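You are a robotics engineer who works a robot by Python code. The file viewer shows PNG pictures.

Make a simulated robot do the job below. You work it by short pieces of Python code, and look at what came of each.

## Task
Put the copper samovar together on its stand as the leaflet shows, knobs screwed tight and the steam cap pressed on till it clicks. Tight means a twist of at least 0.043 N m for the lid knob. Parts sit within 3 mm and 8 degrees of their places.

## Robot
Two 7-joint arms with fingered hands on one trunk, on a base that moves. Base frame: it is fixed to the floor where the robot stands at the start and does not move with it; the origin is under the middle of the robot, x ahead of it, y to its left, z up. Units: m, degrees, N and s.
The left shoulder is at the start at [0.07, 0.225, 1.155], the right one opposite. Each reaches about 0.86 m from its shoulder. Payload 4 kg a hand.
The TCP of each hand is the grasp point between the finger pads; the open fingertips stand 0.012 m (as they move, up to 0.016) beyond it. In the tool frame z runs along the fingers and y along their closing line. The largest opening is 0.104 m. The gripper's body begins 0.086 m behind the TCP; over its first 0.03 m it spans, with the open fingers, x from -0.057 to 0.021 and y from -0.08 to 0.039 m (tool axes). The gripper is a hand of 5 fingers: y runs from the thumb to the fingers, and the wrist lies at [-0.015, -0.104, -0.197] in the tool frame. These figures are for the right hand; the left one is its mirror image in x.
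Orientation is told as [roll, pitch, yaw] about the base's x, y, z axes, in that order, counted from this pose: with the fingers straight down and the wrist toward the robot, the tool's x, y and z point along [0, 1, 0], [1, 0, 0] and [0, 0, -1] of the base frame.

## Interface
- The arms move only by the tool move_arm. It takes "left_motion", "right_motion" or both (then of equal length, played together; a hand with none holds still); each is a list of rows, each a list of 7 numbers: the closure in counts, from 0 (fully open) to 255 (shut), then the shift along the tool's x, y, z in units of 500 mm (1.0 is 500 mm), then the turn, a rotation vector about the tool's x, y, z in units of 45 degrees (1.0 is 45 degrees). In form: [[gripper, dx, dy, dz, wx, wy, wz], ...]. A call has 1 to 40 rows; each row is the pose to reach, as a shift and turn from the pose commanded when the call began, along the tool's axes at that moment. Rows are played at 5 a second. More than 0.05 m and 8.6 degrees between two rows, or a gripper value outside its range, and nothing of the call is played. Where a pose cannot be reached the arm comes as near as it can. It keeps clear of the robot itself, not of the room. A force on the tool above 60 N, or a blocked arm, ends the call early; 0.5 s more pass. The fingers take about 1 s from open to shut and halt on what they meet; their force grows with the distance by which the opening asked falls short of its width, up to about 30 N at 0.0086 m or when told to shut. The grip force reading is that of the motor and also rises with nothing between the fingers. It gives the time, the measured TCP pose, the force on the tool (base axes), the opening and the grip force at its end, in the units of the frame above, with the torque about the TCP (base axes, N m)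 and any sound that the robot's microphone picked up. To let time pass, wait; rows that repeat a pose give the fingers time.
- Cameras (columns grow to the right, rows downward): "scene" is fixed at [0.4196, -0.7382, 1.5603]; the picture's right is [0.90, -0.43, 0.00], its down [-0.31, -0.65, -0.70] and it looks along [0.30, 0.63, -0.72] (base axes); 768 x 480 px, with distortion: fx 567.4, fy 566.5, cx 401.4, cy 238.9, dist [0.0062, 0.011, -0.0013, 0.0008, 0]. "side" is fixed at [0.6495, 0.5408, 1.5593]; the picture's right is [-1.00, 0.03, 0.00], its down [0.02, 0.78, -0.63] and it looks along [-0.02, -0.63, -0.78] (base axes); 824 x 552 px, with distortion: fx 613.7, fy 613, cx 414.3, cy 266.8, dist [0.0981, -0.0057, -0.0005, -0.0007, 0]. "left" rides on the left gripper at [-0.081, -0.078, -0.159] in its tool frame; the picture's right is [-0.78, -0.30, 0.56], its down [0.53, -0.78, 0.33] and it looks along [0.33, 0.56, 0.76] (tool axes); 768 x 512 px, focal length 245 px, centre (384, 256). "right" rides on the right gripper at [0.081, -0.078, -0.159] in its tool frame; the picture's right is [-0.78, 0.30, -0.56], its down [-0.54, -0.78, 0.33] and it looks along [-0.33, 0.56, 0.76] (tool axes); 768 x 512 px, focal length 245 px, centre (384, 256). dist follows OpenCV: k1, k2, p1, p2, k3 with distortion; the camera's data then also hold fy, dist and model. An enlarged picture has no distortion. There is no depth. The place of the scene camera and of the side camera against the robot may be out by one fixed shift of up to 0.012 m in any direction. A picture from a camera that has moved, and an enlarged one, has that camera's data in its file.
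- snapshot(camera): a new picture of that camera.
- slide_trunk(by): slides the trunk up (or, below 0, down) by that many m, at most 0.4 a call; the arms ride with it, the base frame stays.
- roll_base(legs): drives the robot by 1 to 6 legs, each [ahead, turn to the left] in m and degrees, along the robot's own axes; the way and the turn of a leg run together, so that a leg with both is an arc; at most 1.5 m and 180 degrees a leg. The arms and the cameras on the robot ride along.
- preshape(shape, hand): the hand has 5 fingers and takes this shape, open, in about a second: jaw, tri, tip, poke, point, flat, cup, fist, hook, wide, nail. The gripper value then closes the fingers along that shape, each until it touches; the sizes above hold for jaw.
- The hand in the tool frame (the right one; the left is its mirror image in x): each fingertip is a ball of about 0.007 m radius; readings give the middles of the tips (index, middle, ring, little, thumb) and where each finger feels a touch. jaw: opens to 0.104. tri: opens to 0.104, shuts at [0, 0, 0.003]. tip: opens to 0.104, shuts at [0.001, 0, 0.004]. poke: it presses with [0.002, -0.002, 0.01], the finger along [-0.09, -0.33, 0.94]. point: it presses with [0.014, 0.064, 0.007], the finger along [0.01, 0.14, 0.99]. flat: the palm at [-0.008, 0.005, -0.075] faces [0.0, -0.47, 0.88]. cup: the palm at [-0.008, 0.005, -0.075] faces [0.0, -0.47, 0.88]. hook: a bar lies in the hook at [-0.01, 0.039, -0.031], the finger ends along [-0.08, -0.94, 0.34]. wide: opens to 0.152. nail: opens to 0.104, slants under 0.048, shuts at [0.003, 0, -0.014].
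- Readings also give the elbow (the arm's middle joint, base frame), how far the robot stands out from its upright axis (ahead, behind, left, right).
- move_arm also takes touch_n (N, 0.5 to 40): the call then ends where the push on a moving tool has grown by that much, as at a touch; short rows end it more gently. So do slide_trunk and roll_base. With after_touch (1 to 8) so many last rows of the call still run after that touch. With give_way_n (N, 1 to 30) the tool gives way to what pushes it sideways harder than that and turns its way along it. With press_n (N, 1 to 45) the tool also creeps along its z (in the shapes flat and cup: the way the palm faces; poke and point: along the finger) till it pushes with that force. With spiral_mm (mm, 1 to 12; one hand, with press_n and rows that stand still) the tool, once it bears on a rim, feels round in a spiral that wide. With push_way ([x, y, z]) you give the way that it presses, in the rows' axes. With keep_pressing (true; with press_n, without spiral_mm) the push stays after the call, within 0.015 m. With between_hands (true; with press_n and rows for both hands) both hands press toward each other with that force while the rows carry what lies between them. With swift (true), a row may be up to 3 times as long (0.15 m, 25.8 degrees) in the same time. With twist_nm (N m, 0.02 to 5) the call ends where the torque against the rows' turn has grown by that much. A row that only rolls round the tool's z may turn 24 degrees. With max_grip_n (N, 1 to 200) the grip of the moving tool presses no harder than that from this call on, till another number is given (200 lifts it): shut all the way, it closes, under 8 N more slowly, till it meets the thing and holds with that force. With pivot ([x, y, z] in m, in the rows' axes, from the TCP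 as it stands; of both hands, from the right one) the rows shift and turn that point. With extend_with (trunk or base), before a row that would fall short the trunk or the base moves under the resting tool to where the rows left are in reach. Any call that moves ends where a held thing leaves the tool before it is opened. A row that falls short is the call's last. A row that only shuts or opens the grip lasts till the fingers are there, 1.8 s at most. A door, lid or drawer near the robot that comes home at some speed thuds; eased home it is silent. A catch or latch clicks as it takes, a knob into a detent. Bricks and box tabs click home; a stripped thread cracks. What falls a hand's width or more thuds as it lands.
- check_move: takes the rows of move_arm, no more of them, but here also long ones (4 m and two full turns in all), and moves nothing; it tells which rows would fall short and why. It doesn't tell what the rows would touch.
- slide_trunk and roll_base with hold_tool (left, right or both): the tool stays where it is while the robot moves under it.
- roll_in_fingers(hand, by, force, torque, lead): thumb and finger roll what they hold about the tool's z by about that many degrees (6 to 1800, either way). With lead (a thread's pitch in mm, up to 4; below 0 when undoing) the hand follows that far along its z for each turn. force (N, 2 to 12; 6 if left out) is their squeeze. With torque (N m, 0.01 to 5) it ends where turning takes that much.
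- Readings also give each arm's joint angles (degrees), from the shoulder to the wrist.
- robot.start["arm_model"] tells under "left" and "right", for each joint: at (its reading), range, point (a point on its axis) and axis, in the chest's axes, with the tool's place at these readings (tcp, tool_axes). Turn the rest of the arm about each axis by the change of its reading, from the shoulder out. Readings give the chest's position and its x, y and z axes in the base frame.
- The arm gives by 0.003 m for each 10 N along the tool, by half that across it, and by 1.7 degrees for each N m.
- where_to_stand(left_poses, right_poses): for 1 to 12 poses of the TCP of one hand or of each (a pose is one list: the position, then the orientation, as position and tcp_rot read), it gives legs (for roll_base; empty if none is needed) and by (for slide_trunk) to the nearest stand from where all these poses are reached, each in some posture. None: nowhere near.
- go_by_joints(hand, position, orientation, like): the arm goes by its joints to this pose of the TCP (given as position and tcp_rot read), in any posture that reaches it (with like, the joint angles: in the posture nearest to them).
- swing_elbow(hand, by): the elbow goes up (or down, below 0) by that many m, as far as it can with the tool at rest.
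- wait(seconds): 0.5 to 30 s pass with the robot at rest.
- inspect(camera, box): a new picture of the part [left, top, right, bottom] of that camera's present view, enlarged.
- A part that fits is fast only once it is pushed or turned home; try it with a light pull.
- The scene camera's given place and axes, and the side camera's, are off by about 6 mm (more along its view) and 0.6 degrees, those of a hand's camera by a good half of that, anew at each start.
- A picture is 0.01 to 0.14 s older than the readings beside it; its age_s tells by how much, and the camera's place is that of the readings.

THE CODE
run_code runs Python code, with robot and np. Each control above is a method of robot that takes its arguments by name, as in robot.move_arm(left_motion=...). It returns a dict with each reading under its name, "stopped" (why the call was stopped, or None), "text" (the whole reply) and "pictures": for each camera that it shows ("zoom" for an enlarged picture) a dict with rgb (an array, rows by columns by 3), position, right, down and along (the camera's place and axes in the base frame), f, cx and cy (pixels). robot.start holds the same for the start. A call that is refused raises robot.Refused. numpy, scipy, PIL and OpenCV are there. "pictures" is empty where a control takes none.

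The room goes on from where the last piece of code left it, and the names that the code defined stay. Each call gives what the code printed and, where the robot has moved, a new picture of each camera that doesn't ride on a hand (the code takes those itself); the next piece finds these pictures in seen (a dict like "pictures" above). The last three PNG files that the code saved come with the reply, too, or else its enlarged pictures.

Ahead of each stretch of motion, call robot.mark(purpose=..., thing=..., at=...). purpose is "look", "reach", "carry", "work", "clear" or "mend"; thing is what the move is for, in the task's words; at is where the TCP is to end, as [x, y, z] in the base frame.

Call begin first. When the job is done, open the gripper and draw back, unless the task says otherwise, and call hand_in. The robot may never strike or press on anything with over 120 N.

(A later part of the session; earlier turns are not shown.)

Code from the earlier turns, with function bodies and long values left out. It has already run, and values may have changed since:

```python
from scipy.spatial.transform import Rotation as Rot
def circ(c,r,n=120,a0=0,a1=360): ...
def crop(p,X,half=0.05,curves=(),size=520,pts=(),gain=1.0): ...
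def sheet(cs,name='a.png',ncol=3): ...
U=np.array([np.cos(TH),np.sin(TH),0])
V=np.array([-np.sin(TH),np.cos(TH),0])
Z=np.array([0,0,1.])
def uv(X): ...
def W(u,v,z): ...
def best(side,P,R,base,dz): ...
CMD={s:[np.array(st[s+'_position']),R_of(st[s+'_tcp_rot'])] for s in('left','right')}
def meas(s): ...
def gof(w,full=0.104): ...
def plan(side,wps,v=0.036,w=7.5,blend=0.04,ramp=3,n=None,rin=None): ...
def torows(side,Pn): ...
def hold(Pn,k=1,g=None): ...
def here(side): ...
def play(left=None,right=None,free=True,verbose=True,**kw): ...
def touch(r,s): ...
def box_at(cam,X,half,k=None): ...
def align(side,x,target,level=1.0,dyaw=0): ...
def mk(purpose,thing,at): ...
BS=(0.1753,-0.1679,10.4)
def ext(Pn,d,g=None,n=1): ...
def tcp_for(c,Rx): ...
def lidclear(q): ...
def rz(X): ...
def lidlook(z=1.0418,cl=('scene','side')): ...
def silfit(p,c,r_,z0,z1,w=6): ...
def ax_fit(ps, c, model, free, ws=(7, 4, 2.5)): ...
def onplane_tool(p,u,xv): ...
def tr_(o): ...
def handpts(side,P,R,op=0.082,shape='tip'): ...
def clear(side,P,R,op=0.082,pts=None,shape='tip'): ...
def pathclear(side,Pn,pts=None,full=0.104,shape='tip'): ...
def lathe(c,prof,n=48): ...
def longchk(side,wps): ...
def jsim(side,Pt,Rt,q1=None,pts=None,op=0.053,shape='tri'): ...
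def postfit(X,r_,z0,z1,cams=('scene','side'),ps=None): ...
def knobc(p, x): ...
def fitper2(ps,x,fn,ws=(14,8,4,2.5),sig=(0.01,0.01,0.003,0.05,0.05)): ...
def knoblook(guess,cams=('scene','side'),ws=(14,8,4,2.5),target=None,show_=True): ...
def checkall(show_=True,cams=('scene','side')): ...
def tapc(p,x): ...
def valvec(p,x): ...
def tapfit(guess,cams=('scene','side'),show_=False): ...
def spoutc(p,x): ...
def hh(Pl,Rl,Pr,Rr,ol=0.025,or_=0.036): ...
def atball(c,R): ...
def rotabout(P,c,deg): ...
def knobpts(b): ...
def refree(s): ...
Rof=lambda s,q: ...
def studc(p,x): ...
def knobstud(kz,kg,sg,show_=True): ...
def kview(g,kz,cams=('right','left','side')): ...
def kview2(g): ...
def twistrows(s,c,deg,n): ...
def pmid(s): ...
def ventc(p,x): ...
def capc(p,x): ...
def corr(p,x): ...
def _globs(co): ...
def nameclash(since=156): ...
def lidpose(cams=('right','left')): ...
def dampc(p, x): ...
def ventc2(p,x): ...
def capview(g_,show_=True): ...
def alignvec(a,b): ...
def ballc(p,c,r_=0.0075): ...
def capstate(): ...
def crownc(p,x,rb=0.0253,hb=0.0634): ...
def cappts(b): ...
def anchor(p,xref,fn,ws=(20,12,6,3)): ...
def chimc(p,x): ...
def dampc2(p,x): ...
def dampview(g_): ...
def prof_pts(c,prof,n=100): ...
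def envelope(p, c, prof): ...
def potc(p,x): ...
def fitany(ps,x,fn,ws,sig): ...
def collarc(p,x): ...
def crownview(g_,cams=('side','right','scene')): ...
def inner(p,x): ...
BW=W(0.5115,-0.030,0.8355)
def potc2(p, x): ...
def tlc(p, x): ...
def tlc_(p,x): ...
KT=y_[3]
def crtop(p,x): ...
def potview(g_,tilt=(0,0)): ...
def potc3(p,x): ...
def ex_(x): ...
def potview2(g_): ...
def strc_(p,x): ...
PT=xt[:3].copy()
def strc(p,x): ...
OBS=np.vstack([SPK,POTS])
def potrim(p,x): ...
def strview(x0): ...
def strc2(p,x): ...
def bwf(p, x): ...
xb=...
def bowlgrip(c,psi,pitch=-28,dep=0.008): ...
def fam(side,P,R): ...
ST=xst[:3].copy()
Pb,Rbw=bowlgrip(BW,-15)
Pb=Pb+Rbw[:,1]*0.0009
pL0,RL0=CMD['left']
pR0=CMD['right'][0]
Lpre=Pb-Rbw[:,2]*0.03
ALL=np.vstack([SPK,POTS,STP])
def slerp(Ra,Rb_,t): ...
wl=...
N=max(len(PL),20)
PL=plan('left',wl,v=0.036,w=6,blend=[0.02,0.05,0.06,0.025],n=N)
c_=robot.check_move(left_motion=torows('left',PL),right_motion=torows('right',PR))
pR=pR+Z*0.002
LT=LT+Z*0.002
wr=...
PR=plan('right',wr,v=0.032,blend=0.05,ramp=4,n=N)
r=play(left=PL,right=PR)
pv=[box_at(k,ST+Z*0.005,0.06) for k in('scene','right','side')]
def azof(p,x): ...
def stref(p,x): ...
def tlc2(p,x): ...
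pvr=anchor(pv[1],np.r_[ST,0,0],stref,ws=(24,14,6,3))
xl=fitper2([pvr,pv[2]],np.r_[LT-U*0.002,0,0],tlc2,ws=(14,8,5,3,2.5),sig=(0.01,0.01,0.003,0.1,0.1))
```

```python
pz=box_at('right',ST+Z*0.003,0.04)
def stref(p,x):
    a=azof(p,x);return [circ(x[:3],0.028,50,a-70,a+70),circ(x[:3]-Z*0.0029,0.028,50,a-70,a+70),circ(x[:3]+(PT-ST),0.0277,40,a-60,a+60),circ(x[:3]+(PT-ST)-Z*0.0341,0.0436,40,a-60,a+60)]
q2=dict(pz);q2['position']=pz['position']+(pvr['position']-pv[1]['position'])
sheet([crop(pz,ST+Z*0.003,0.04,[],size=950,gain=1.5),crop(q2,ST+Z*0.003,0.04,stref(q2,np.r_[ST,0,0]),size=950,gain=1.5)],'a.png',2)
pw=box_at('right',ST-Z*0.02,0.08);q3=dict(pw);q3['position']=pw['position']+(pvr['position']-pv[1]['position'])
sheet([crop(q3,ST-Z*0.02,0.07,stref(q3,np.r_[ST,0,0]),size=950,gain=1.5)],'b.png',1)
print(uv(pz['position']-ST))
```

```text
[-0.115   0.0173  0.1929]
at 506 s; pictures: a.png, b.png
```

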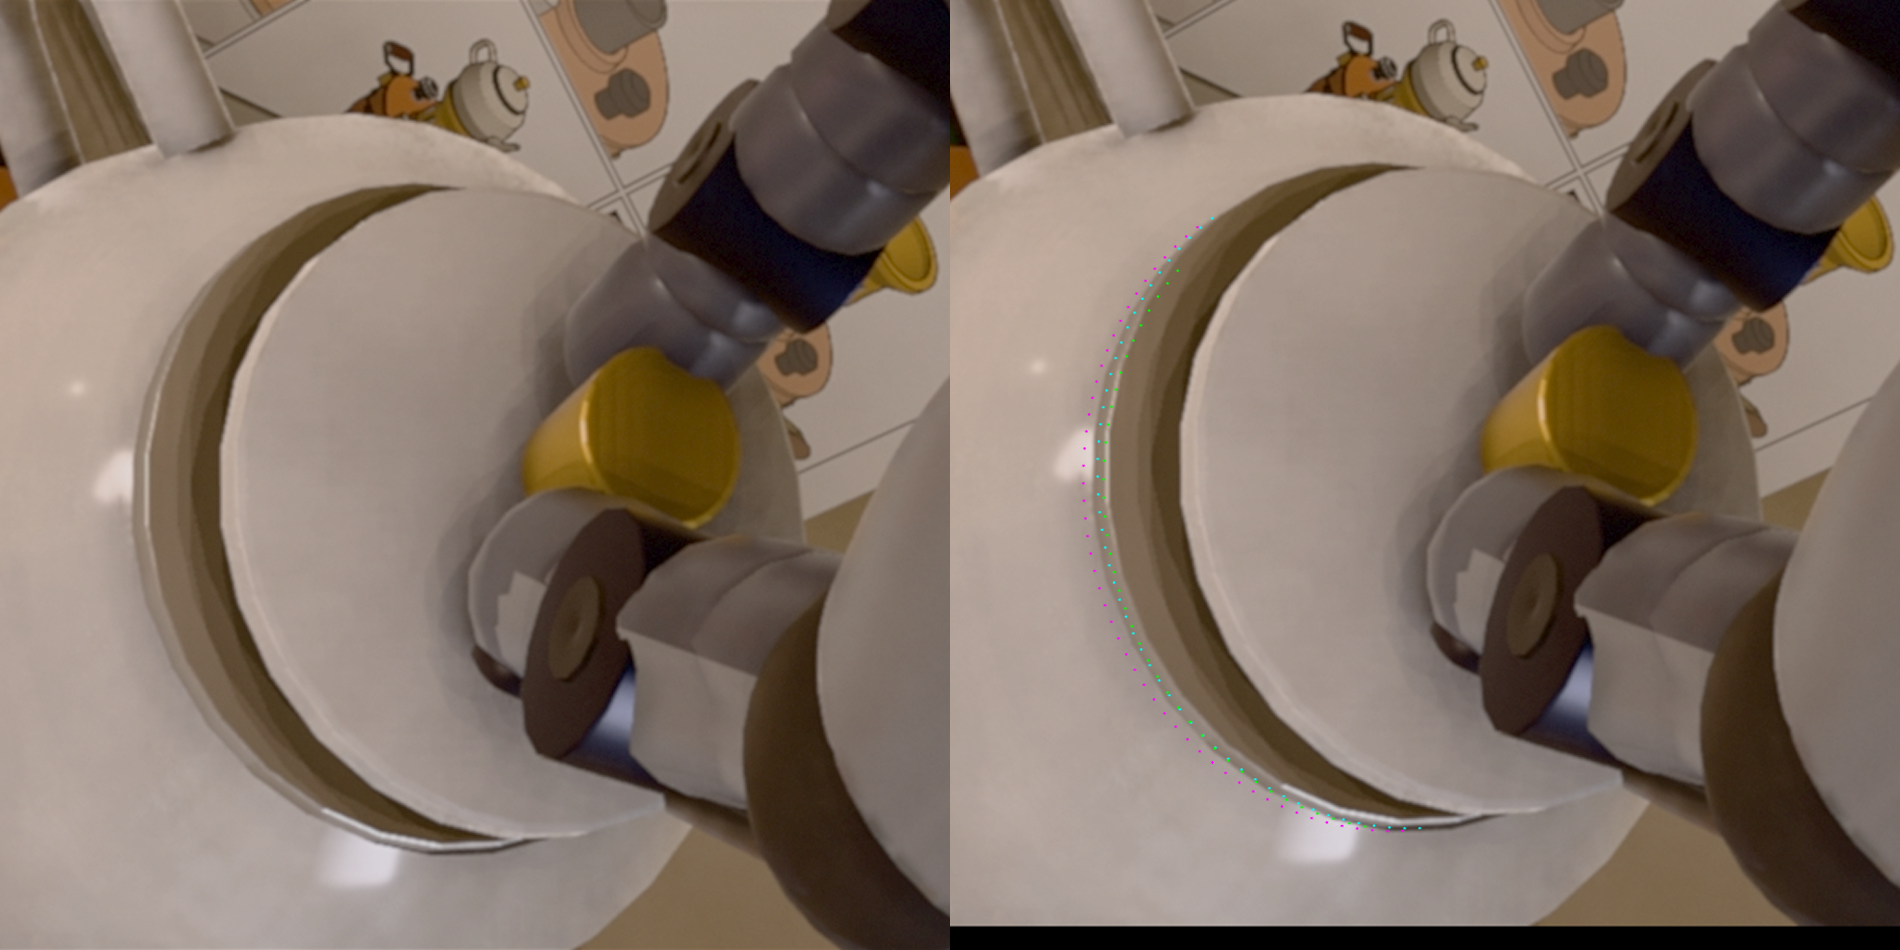

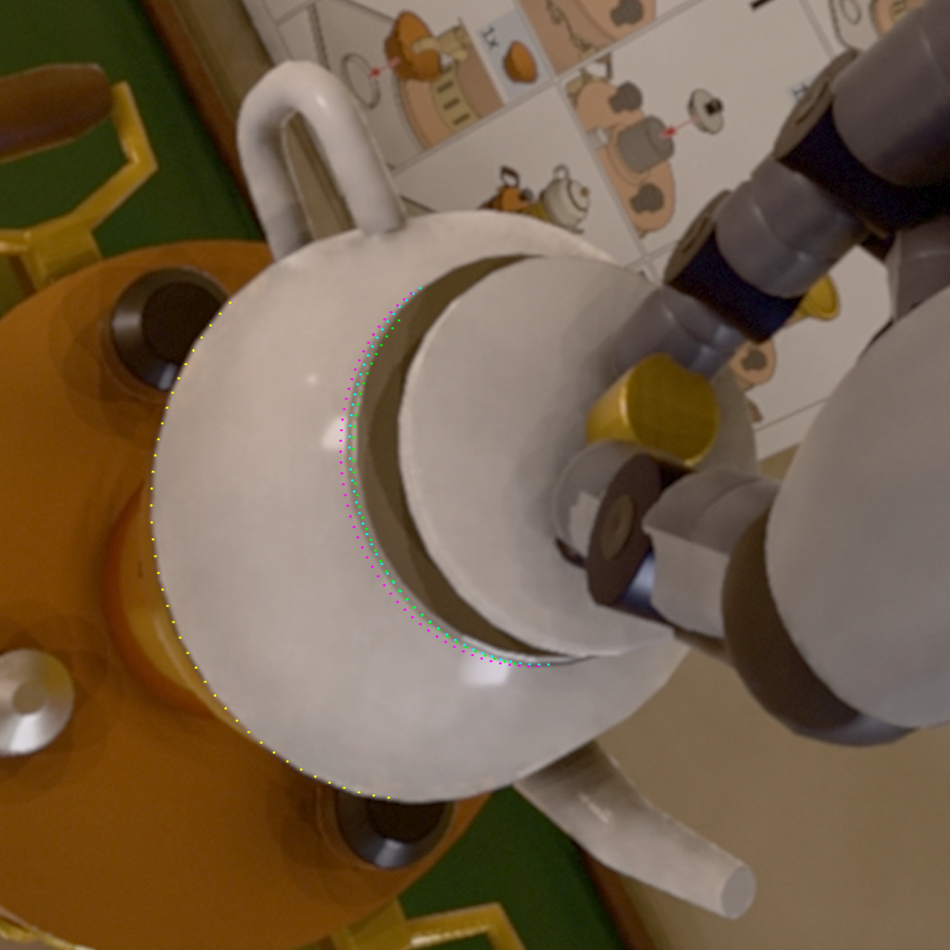

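```python
def stref(p,x):
    a=azof(p,x);return [circ(x[:3],0.028,60,a-85,a+85),circ(x[:3]-Z*0.0029,0.028,50,a-60,a+70)]
q2['position']=q2['position']-U*0.001
pvr=anchor(q2,np.r_[ST,0,0],stref,ws=(5,3,2.5))
xl=fitper2([pvr,pv[2]],xl,tlc2,ws=(10,8,5,3,2.5),sig=(0.01,0.01,0.003,0.1,0.1))
print('off',(uv(xl[:3]-ST)*1000).round(1))
sheet([crop(p,ST+Z*0.005,0.04,tlc2(p,xl)+stref(p,np.r_[ST,0,0]),size=950,gain=1.4) for p in (pvr,pv[2])],'a.png',2)
pl_=box_at('left',BW,0.06)
sheet([crop(pl_,BW,0.06,bwf(pl_,xb),size=900,gain=1.4)],'b.png',1)
```

```text
fit [ 0.6686 -0.3551  1.1185] tilt [0. 0.] inl 0.9
fit [ 0.6669 -0.3566  1.1329] tilt [-2.8  0.1] inl 0.9
off [-1.8 -1.6 14.5]
at 506 s; pictures: a.png, b.png
```

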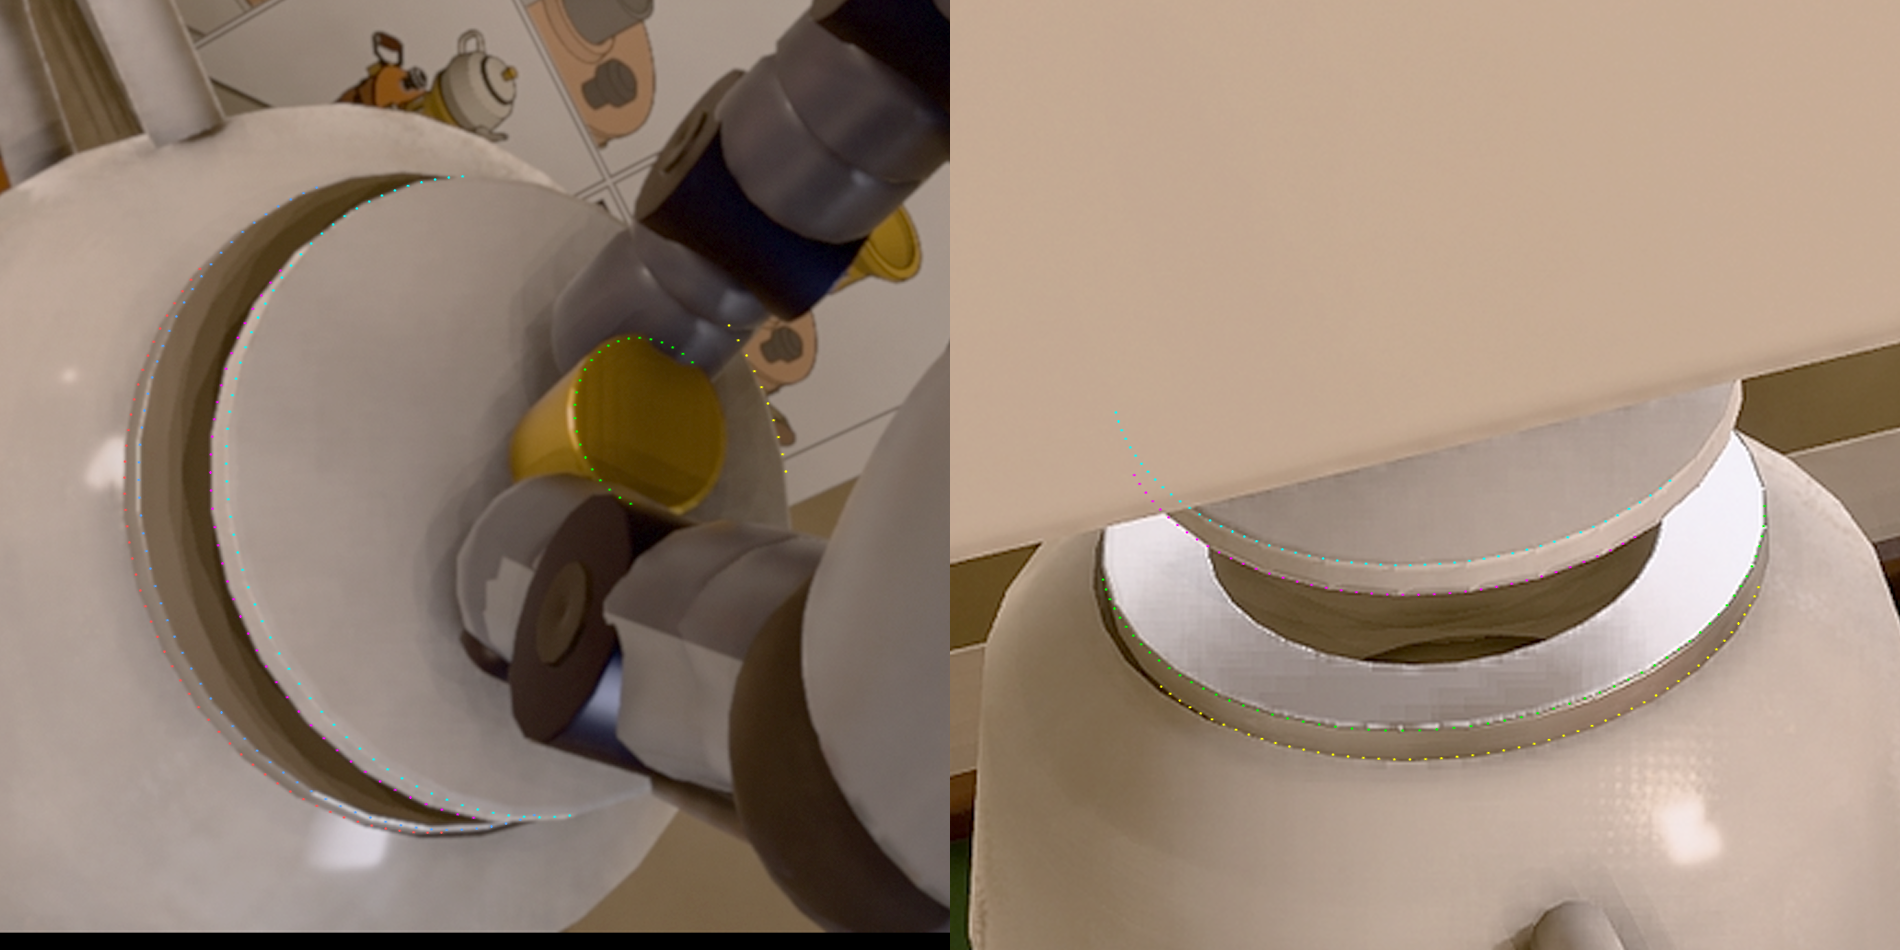

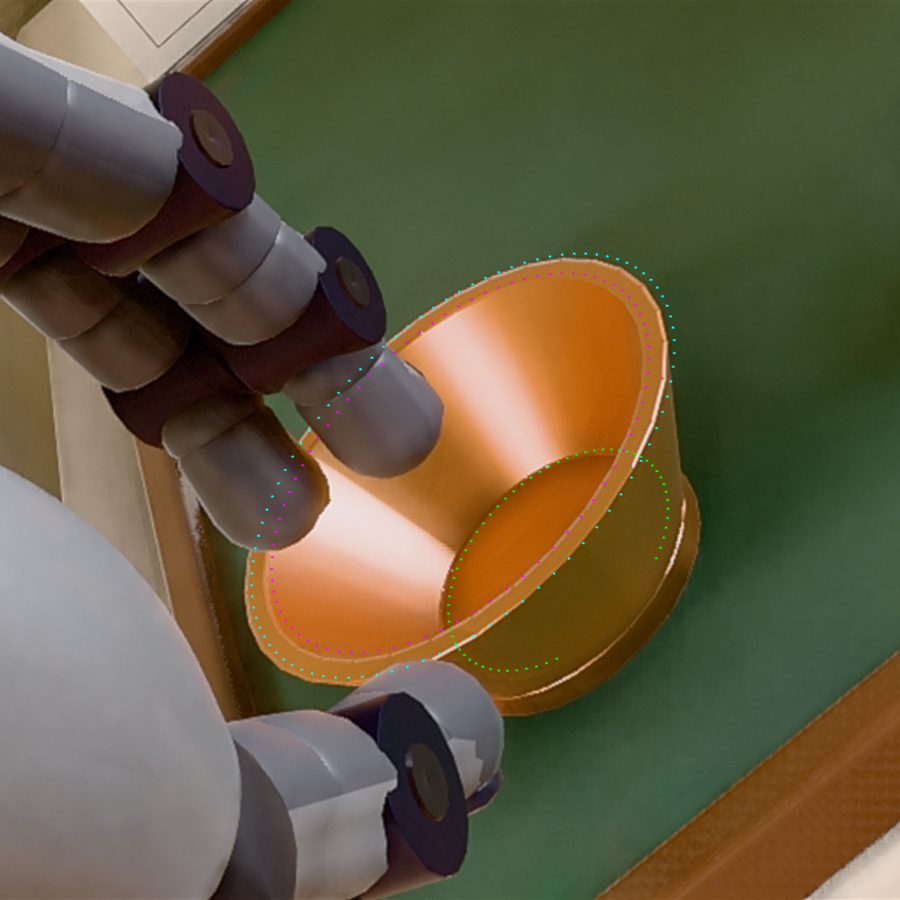

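```python
dd=np.cos(np.radians(-58))*U+np.sin(np.radians(-58))*V
pa,Ra=align('right',xl,ST+Z*0.0105+dd*0.0002)
pe=pa-Z*0.0063
Pb,Rbw=bowlgrip(BW,-15,dep=0.0075);Pb=Pb+Rbw[:,1]*0.0009
PR=plan('right',[(pa,Ra,None),(pe,Ra,None)],v=0.0025,w=2,blend=0.001,ramp=1)
PL=plan('left',[(Pb+V*0.0006,Rbw,gof(0.015))],n=len(PR),ramp=2)
print(len(PR),np.round([uv(q[:3]) for q in PR],4))
mk('carry','teapot lid',pe)
r=play(left=PL,right=PR,touch_n=2.5)
def lidview(x0):
    pz=box_at('right',ST+Z*0.003,0.04);ps=box_at('side',ST+Z*0.003,0.05)
    pz['position']=pz['position']+off_r
    xs_=fitper2([ps],np.r_[ST,0,0],stref2,ws=(8,5,3,2.5),sig=(0.01,0.01,0.00001,0.0002,0.0002))
    pz=anchor(pz,xs_,stref,ws=(8,5,3,2.5))
    x=fitper2([pz,ps],x0,tlc2,ws=(10,8,5,3,2.5),sig=(0.01,0.01,0.003,0.1,0.1))
    print('off',(uv(x[:3]-xs_[:3])*1000).round(1))
    sheet([crop(p,ST+Z*0.005,0.04,tlc2(p,x)+stref(p,xs_),size=950,gain=1.4) for p in (pz,ps)],'a.png',2);return x,xs_,(pz,ps)
def stref2(p,x):
    a=azof(p,x);return [circ(x[:3],0.028,60,a-80,a+70),circ(x[:3]-Z*0.0029,0.028,50,a-60,a+60)]
off_r=pvr['position']-pz['position']
xl2,xs2,pq=lidview(np.r_[ST+Z*0.0042,0,0])
```

```text
6 [[ 0.6691 -0.3561  1.1489]
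 [ 0.67   -0.3559  1.147 ]
 [ 0.6705 -0.3557  1.1449]
 [ 0.6705 -0.3557  1.1428]
 [ 0.6705 -0.3557  1.1407]
 [ 0.6705 -0.3557  1.1396]]
left meas-target mm(uvz) [0.5 0.4 0.2] deg [-0.06  0.12 -0.15]
right meas-target mm(uvz) [ 0.6  0.3 -0.7] deg [-0.45  0.21  0.21]
t 508.0 stopped: None
  left uv [ 0.4826 -0.0211  0.8328] rot [-0.1, -27.9, 6.6] F [-0.1, 0.2, -0.5] T [0.01, -0.01, 0.02] open 0.0155 gf 0.0 q [-13.6, 64.5, -57.9, 117.8, -63.8, -53.3, 116.1] elb [0.25 0.28 1.15]
  right uv [ 0.6711 -0.3554  1.1389] rot [2.0, -1.3, 57.0] F [-0.1, -0.5, -0.3] T [0.0, -0.02, 0.0] open 0.0058 gf 10.0 q [98.8, 30.7, -97.6, 92.7, 87.5, -49.1, 19.2] elb [ 0.38 -0.66  1.35]
  >> ["left joints allow a turn about the tool's z of: [70.0, -170.0]", "right joints allow a turn about the tool's z of: [160.0, -100.0]"]
fit [ 0.6687 -0.355   1.1185] tilt [0. 0.] inl 0.95
fit [ 0.67   -0.3539  1.1185] tilt [0. 0.] inl 0.95
fit [ 0.6689 -0.3558  1.1226] tilt [-0.1  0.3] inl 0.85
off [ 0.2 -0.7  4.1]
at 508 s; pictures: scene, side, a.png
```

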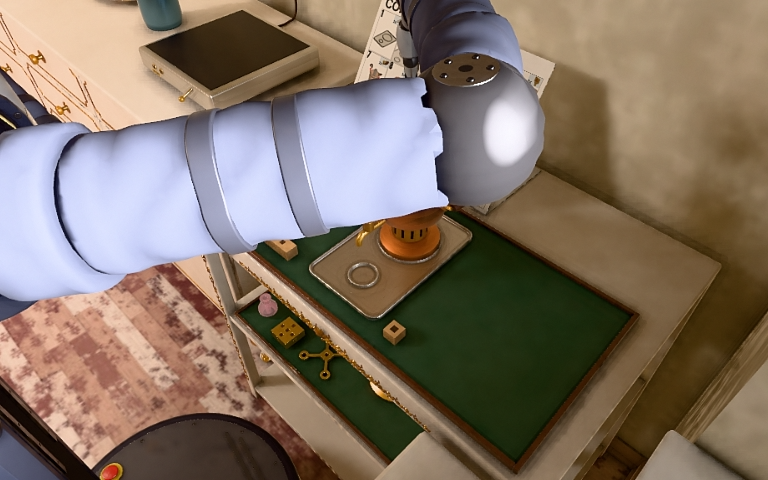

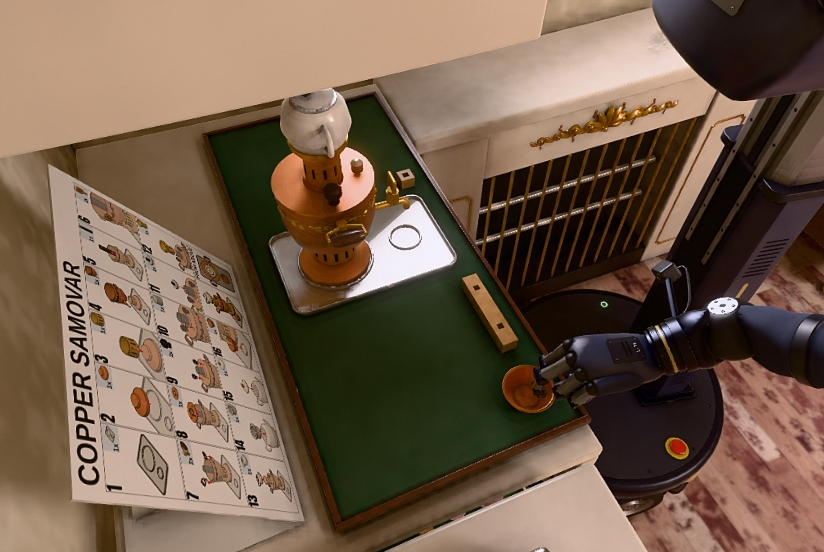

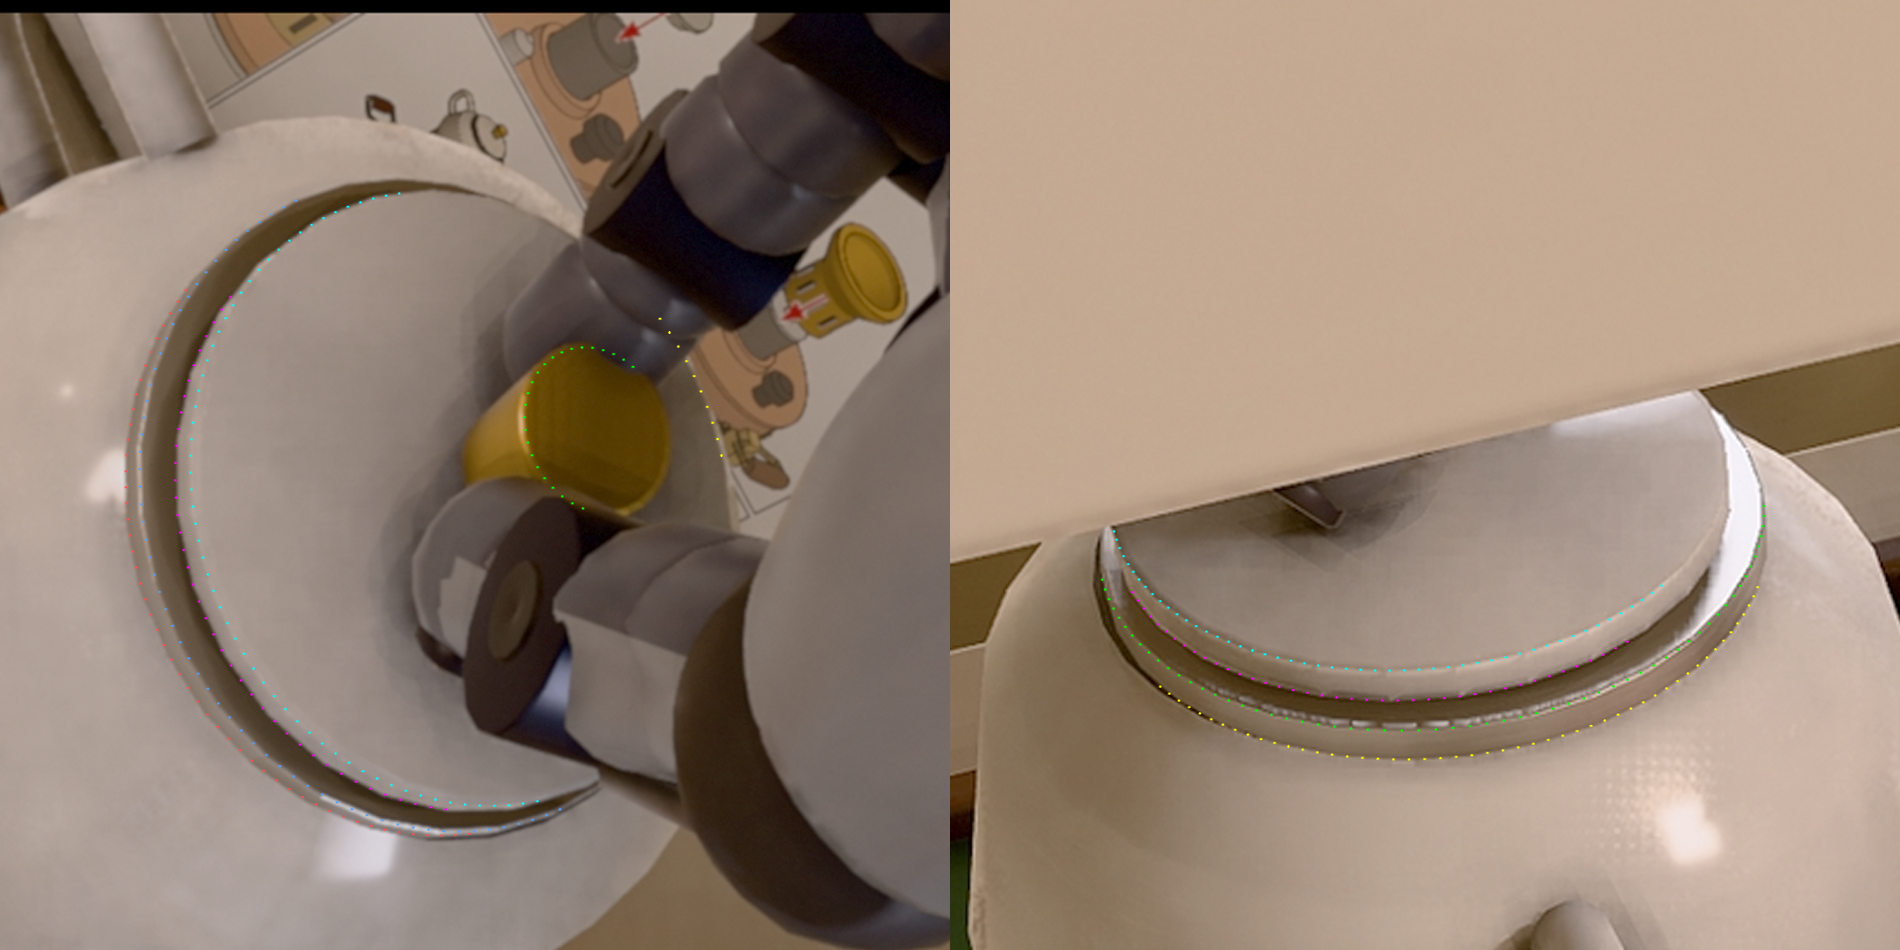

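```python
p0=CMD['right'][0];d=U*0.0015-V*0.0024
PR=ext(here('right'),d,n=4)[1:]
PL=here('left').copy();PL[0,6]=255;PL=hold(PL,3)
mk('carry','teapot lid',p0+d)
r=play(left=PL,right=PR,max_grip_n=12)
touch(r,'left')
xl2,xs2,pq=lidview(np.r_[xl2[:3]+d*0.8,0,0])
```

```text
left meas-target mm(uvz) [0.3 0.1 0.6] deg [-0.04  0.08  0.  ]
right meas-target mm(uvz) [-1.  -0.6 -0.7] deg [-0.29  0.14  0.14]
t 509.7 stopped: None
  left uv [ 0.4825 -0.0213  0.8332] rot [-0.1, -27.9, 6.7] F [0.4, 0.8, 0.2] T [0.0, -0.04, 0.02] open 0.0 gf 12.0 q [-13.6, 64.5, -57.9, 117.9, -63.8, -53.4, 116.1] elb [0.25 0.28 1.15]
  right uv [ 0.6712 -0.3586  1.1386] rot [2.0, -1.3, 57.0] F [0.8, -0.4, 0.3] T [0.0, -0.02, -0.02] open 0.0051 gf 11.7 q [98.6, 30.8, -97.5, 92.5, 87.7, -49.1, 18.7] elb [ 0.38 -0.66  1.35]
  >> ["left joints allow a turn about the tool's z of: [70.0, -170.0]", "right joints allow a turn about the tool's z of: [160.0, -100.0]"]
   left_fingertips: [[-0.0085, 0.0046, 0.0039], [0.0095, 0.0057, 0.0039], [0.025, -0.0081, -0.0613], [0.036, -0.0079, -0.0671], [0.0, -0.0093, 0.003]]
   left_touch: [[-0.0111, 0.0011, 0.005], [0.0105, 0.0018, 0.003], -, -, [-0.0003, -0.0029, 0.0029]]
fit [ 0.6694 -0.356   1.1185] tilt [0. 0.] inl 0.83
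fit [ 0.6692 -0.3565  1.1185] tilt [0. 0.] inl 0.81
fit [ 0.6701 -0.3576  1.1222] tilt [ 0.1 -0.7] inl 0.85
off [ 0.7 -1.6  3.7]
at 510 s; pictures: scene, side, a.png
```

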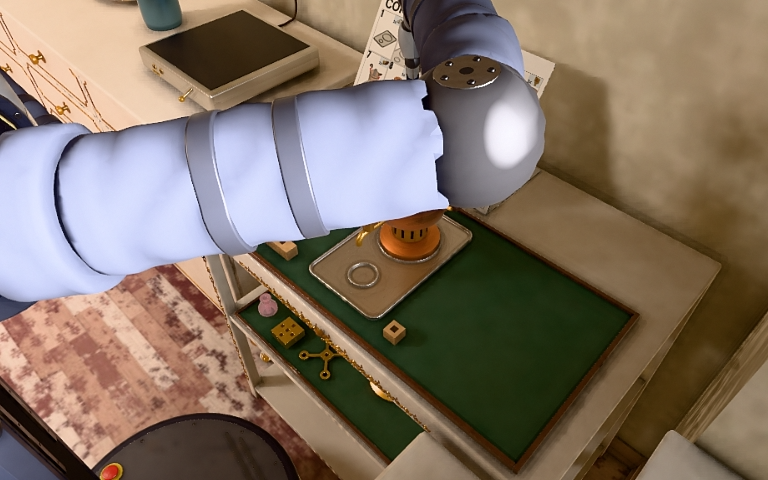

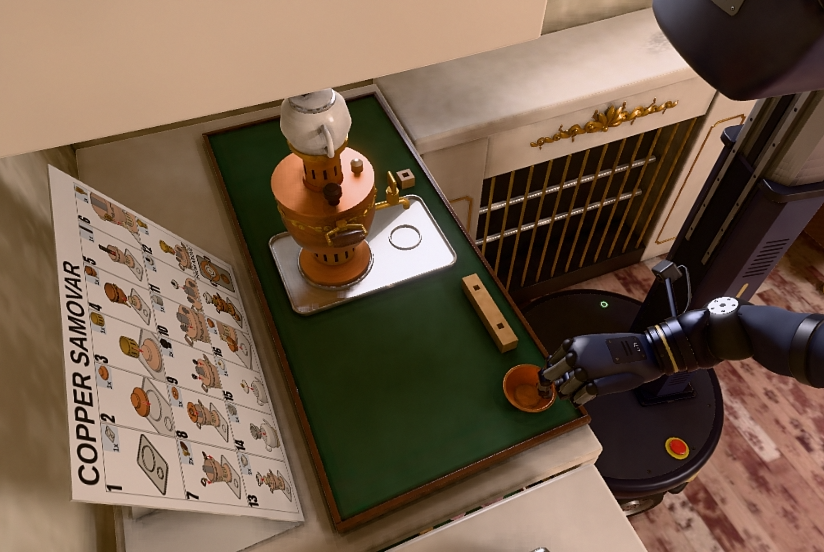

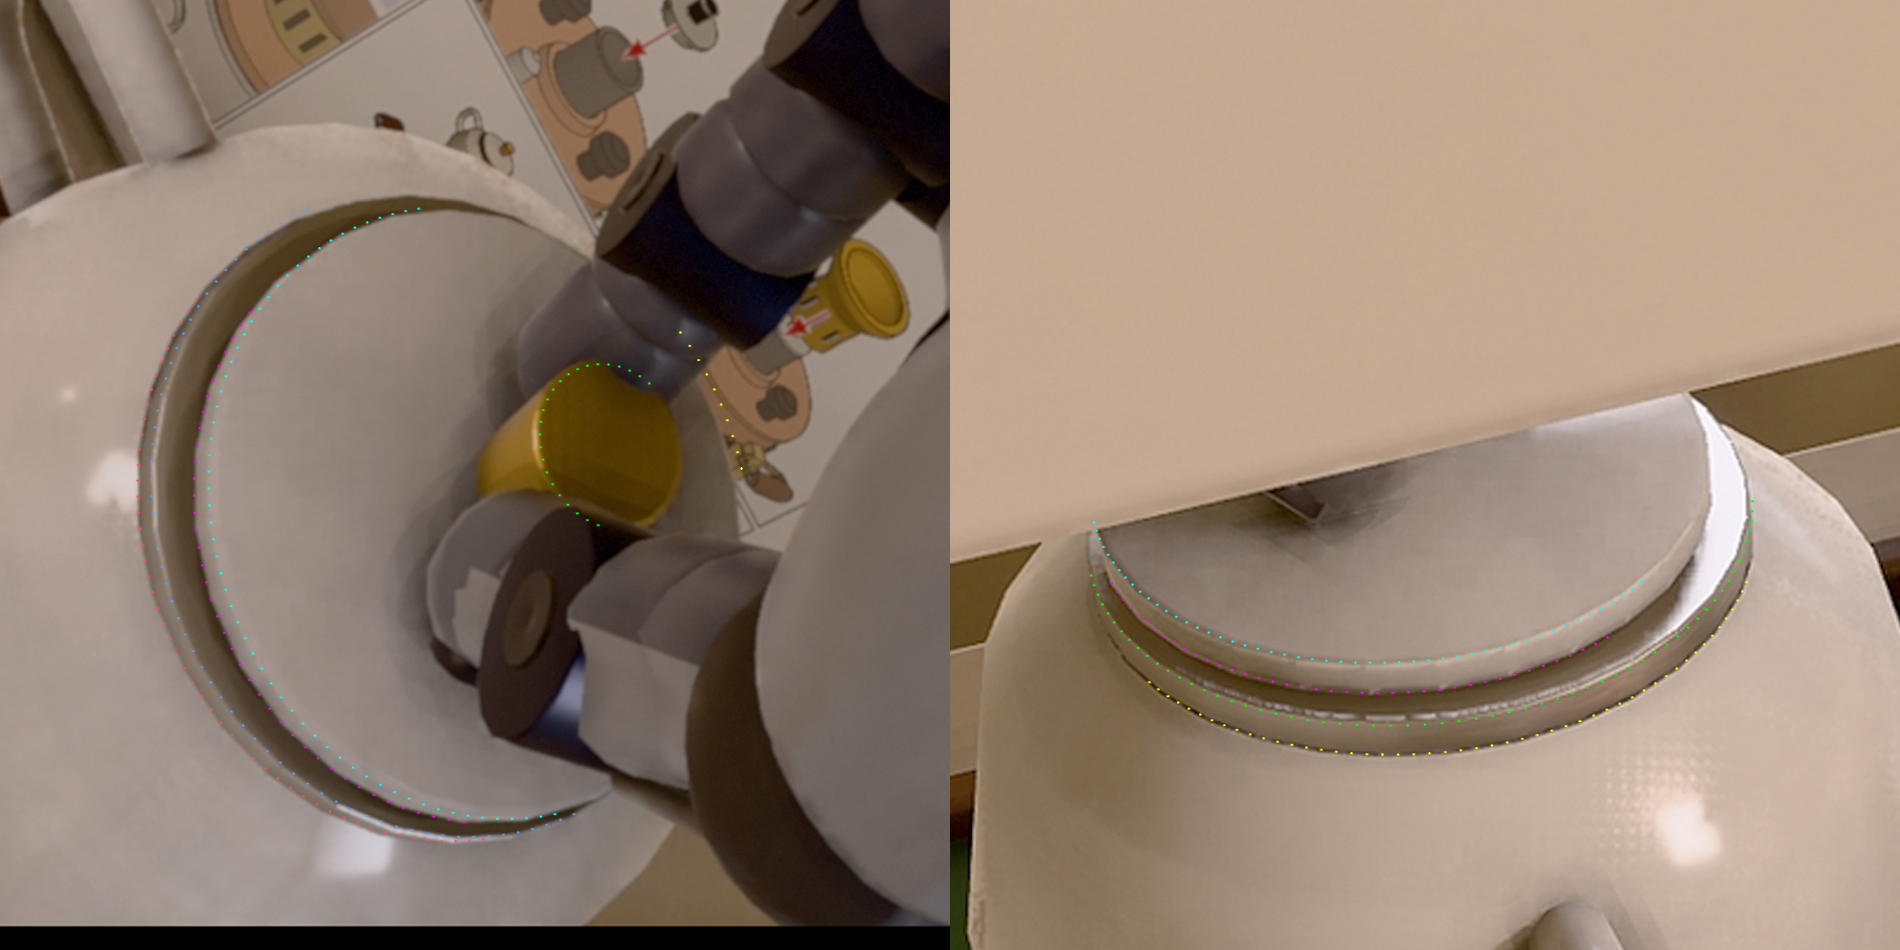

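```python
def bowlc(p,x):
    a=azof(p,x);R=Rot.from_rotvec([x[3],x[4],0]).as_matrix()
    o=[circ([0,0,0],0.0349,90),circ([0,0,0],0.0312,80)]
    if p['cam'] in('scene','left'): o+=[circ([0,0,-0.0271],0.0228,40,a-55,a+55)]
    if p['cam']=='side': o+=[circ([0,0,-0.0238],0.0185,50,a+40,a+320)]
    return [P@R.T+x[:3] for P in o]
def bref(p,x): return [circ(x[:3],0.0349,90),circ(x[:3],0.0312,80)]
pb=[box_at(k,BW-Z*0.01,0.05) for k in('side','left')]
xbw=fitper2(pb[:1],np.r_[BW,0,0],bowlc,ws=(20,12,6,4,2.5),sig=(0.01,0.01,0.003,0.1,0.1))
xbl=fitper2(pb[1:],np.r_[BW,0,0],bowlc,ws=(24,16,10,6,4,2.5),sig=(0.01,0.01,0.005,0.1,0.1))
sheet([crop(pb[0],BW-Z*0.01,0.05,bowlc(pb[0],xbw),size=900,gain=1.4),crop(pb[1],BW-Z*0.01,0.05,bowlc(pb[1],xbl),size=900,gain=1.4)],'a.png',2)
```

```text
fit [ 0.5101 -0.0304  0.8355] tilt [-0.2 -0.1] inl 0.88
fit [ 0.51   -0.0314  0.8362] tilt [-0.1 -0.1] inl 0.88
at 510 s; pictures: a.png
```

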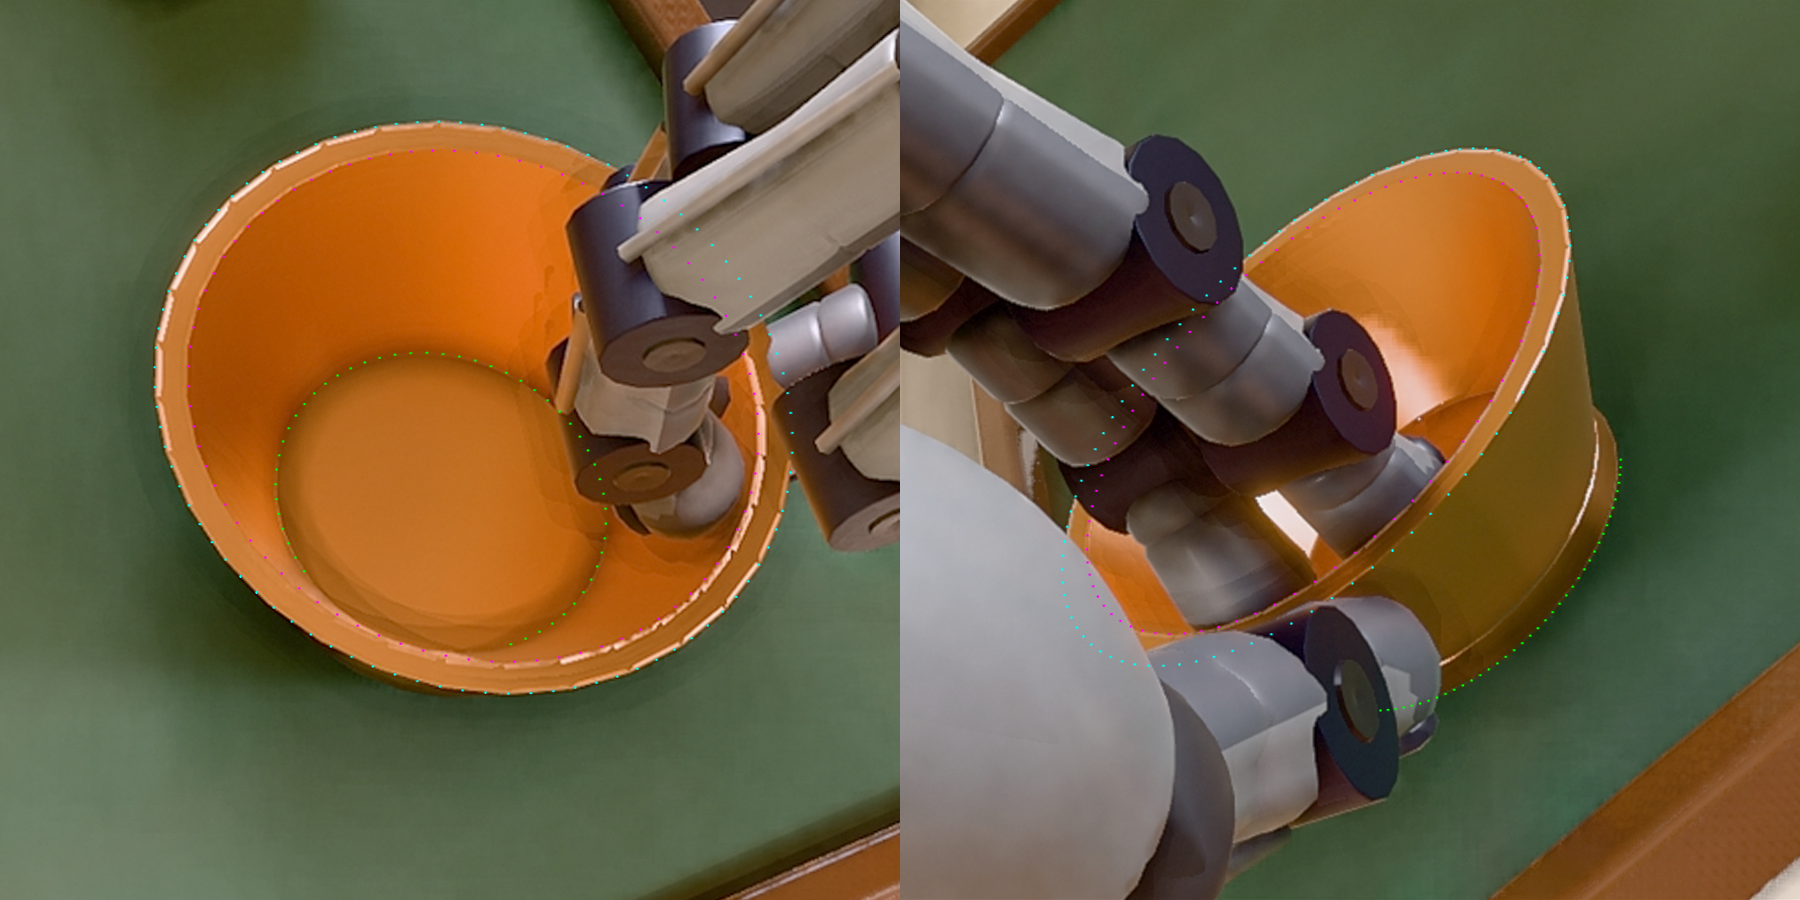

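```python
q=here('right')[0];rows=[]
for dz_,w in((-0.0008,None),(-0.0008,0.010),(-0.0008,0.018),(0.0,0.028),(0.006,0.030),(0.016,0.030),(0.026,0.030),(0.032,0.030)):
    qq=q.copy();qq[2]+=dz_
    if w: qq[6]=gof(w)
    rows.append(qq)
PR=np.array(rows)
pL0=CMD['left'][0]
PL=np.vstack([here('left'),here('left'),plan('left',[(pL0+Z*0.038,None,None)],n=6,ramp=2)])
pm,Rm=meas('left');bin0=Rm.T@(xbw[:3]-pm)
mk('clear','teapot lid',PR[-1][:3])
r=play(left=PL,right=PR)
touch(r,'left')
xl2,xs2,pq=lidview(np.r_[xl2[:3]-Z*0.0007,0,0])
g_=xbw[:3]+Z*0.038
pb=[box_at(k,g_-Z*0.01,0.05) for k in('side','left')]
xb1=fitper2(pb[:1],np.r_[g_,0,0],bowlc,ws=(24,16,10,6,4,2.5),sig=(0.01,0.01,0.005,0.2,0.2))
xbl=fitper2(pb[1:],xb1,bowlc,ws=(24,16,10,6,4,2.5),sig=(0.01,0.01,0.005,0.2,0.2))
sheet([crop(pb[0],g_-Z*0.01,0.05,bowlc(pb[0],xb1),size=900,gain=1.4),crop(pb[1],g_-Z*0.01,0.05,bowlc(pb[1],xbl),size=900,gain=1.4)],'b.png',2)
```

```text
left meas-target mm(uvz) [-0.  -1.1  1.4] deg [0.   0.15 0.  ]
right meas-target mm(uvz) [ 0.1 -0.1  0.9] deg [-0.08 -0.07 -0.01]
t 512.2 stopped: None
  left uv [ 0.4823 -0.0224  0.8722] rot [-0.1, -27.8, 6.7] F [0.6, 0.5, -0.8] T [0.02, 0.02, 0.02] open 0.0 gf 12.2 q [-14.5, 69.3, -56.4, 125.6, -59.5, -55.6, 112.7] elb [0.25 0.29 1.18]
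  right uv [ 0.6719 -0.3583  1.172 ] rot [2.0, -1.5, 56.9] F [0.0, 0.1, 0.6] T [-0.02, 0.01, 0.03] open 0.0281 gf 0.1 q [101.8, 30.6, -96.3, 91.7, 91.3, -51.8, 17.6] elb [ 0.38 -0.66  1.37]
  >> ["left joints allow a turn about the tool's z of: [70.0, -150.0]", "right joints allow a turn about the tool's z of: [160.0, -100.0]"]
   left_fingertips: [[-0.0085, 0.0046, 0.0039], [0.009, 0.0066, 0.003], [0.0267, -0.0043, -0.0655], [0.0373, -0.0049, -0.0708], [0.0003, -0.0082, 0.0035]]
   left_touch: [[-0.0105, 0.0002, 0.0042], [0.0113, 0.0016, 0.0037], -, -, [0.0002, -0.0037, 0.0031]]
fit [ 0.6695 -0.3561  1.1185] tilt [0. 0.] inl 0.72
fit [ 0.6694 -0.3561  1.1185] tilt [0. 0.] inl 0.62
fit [ 0.6705 -0.358   1.1215] tilt [-0.9  0.3] inl 0.78
off [ 1.  -1.9  3. ]
fit [ 0.5115 -0.0306  0.8714] tilt [2.4 6.9] inl 0.87
fit [ 0.5105 -0.0301  0.8712] tilt [1.8 6.5] inl 0.86
at 512 s; pictures: scene, side, a.png, b.png
```

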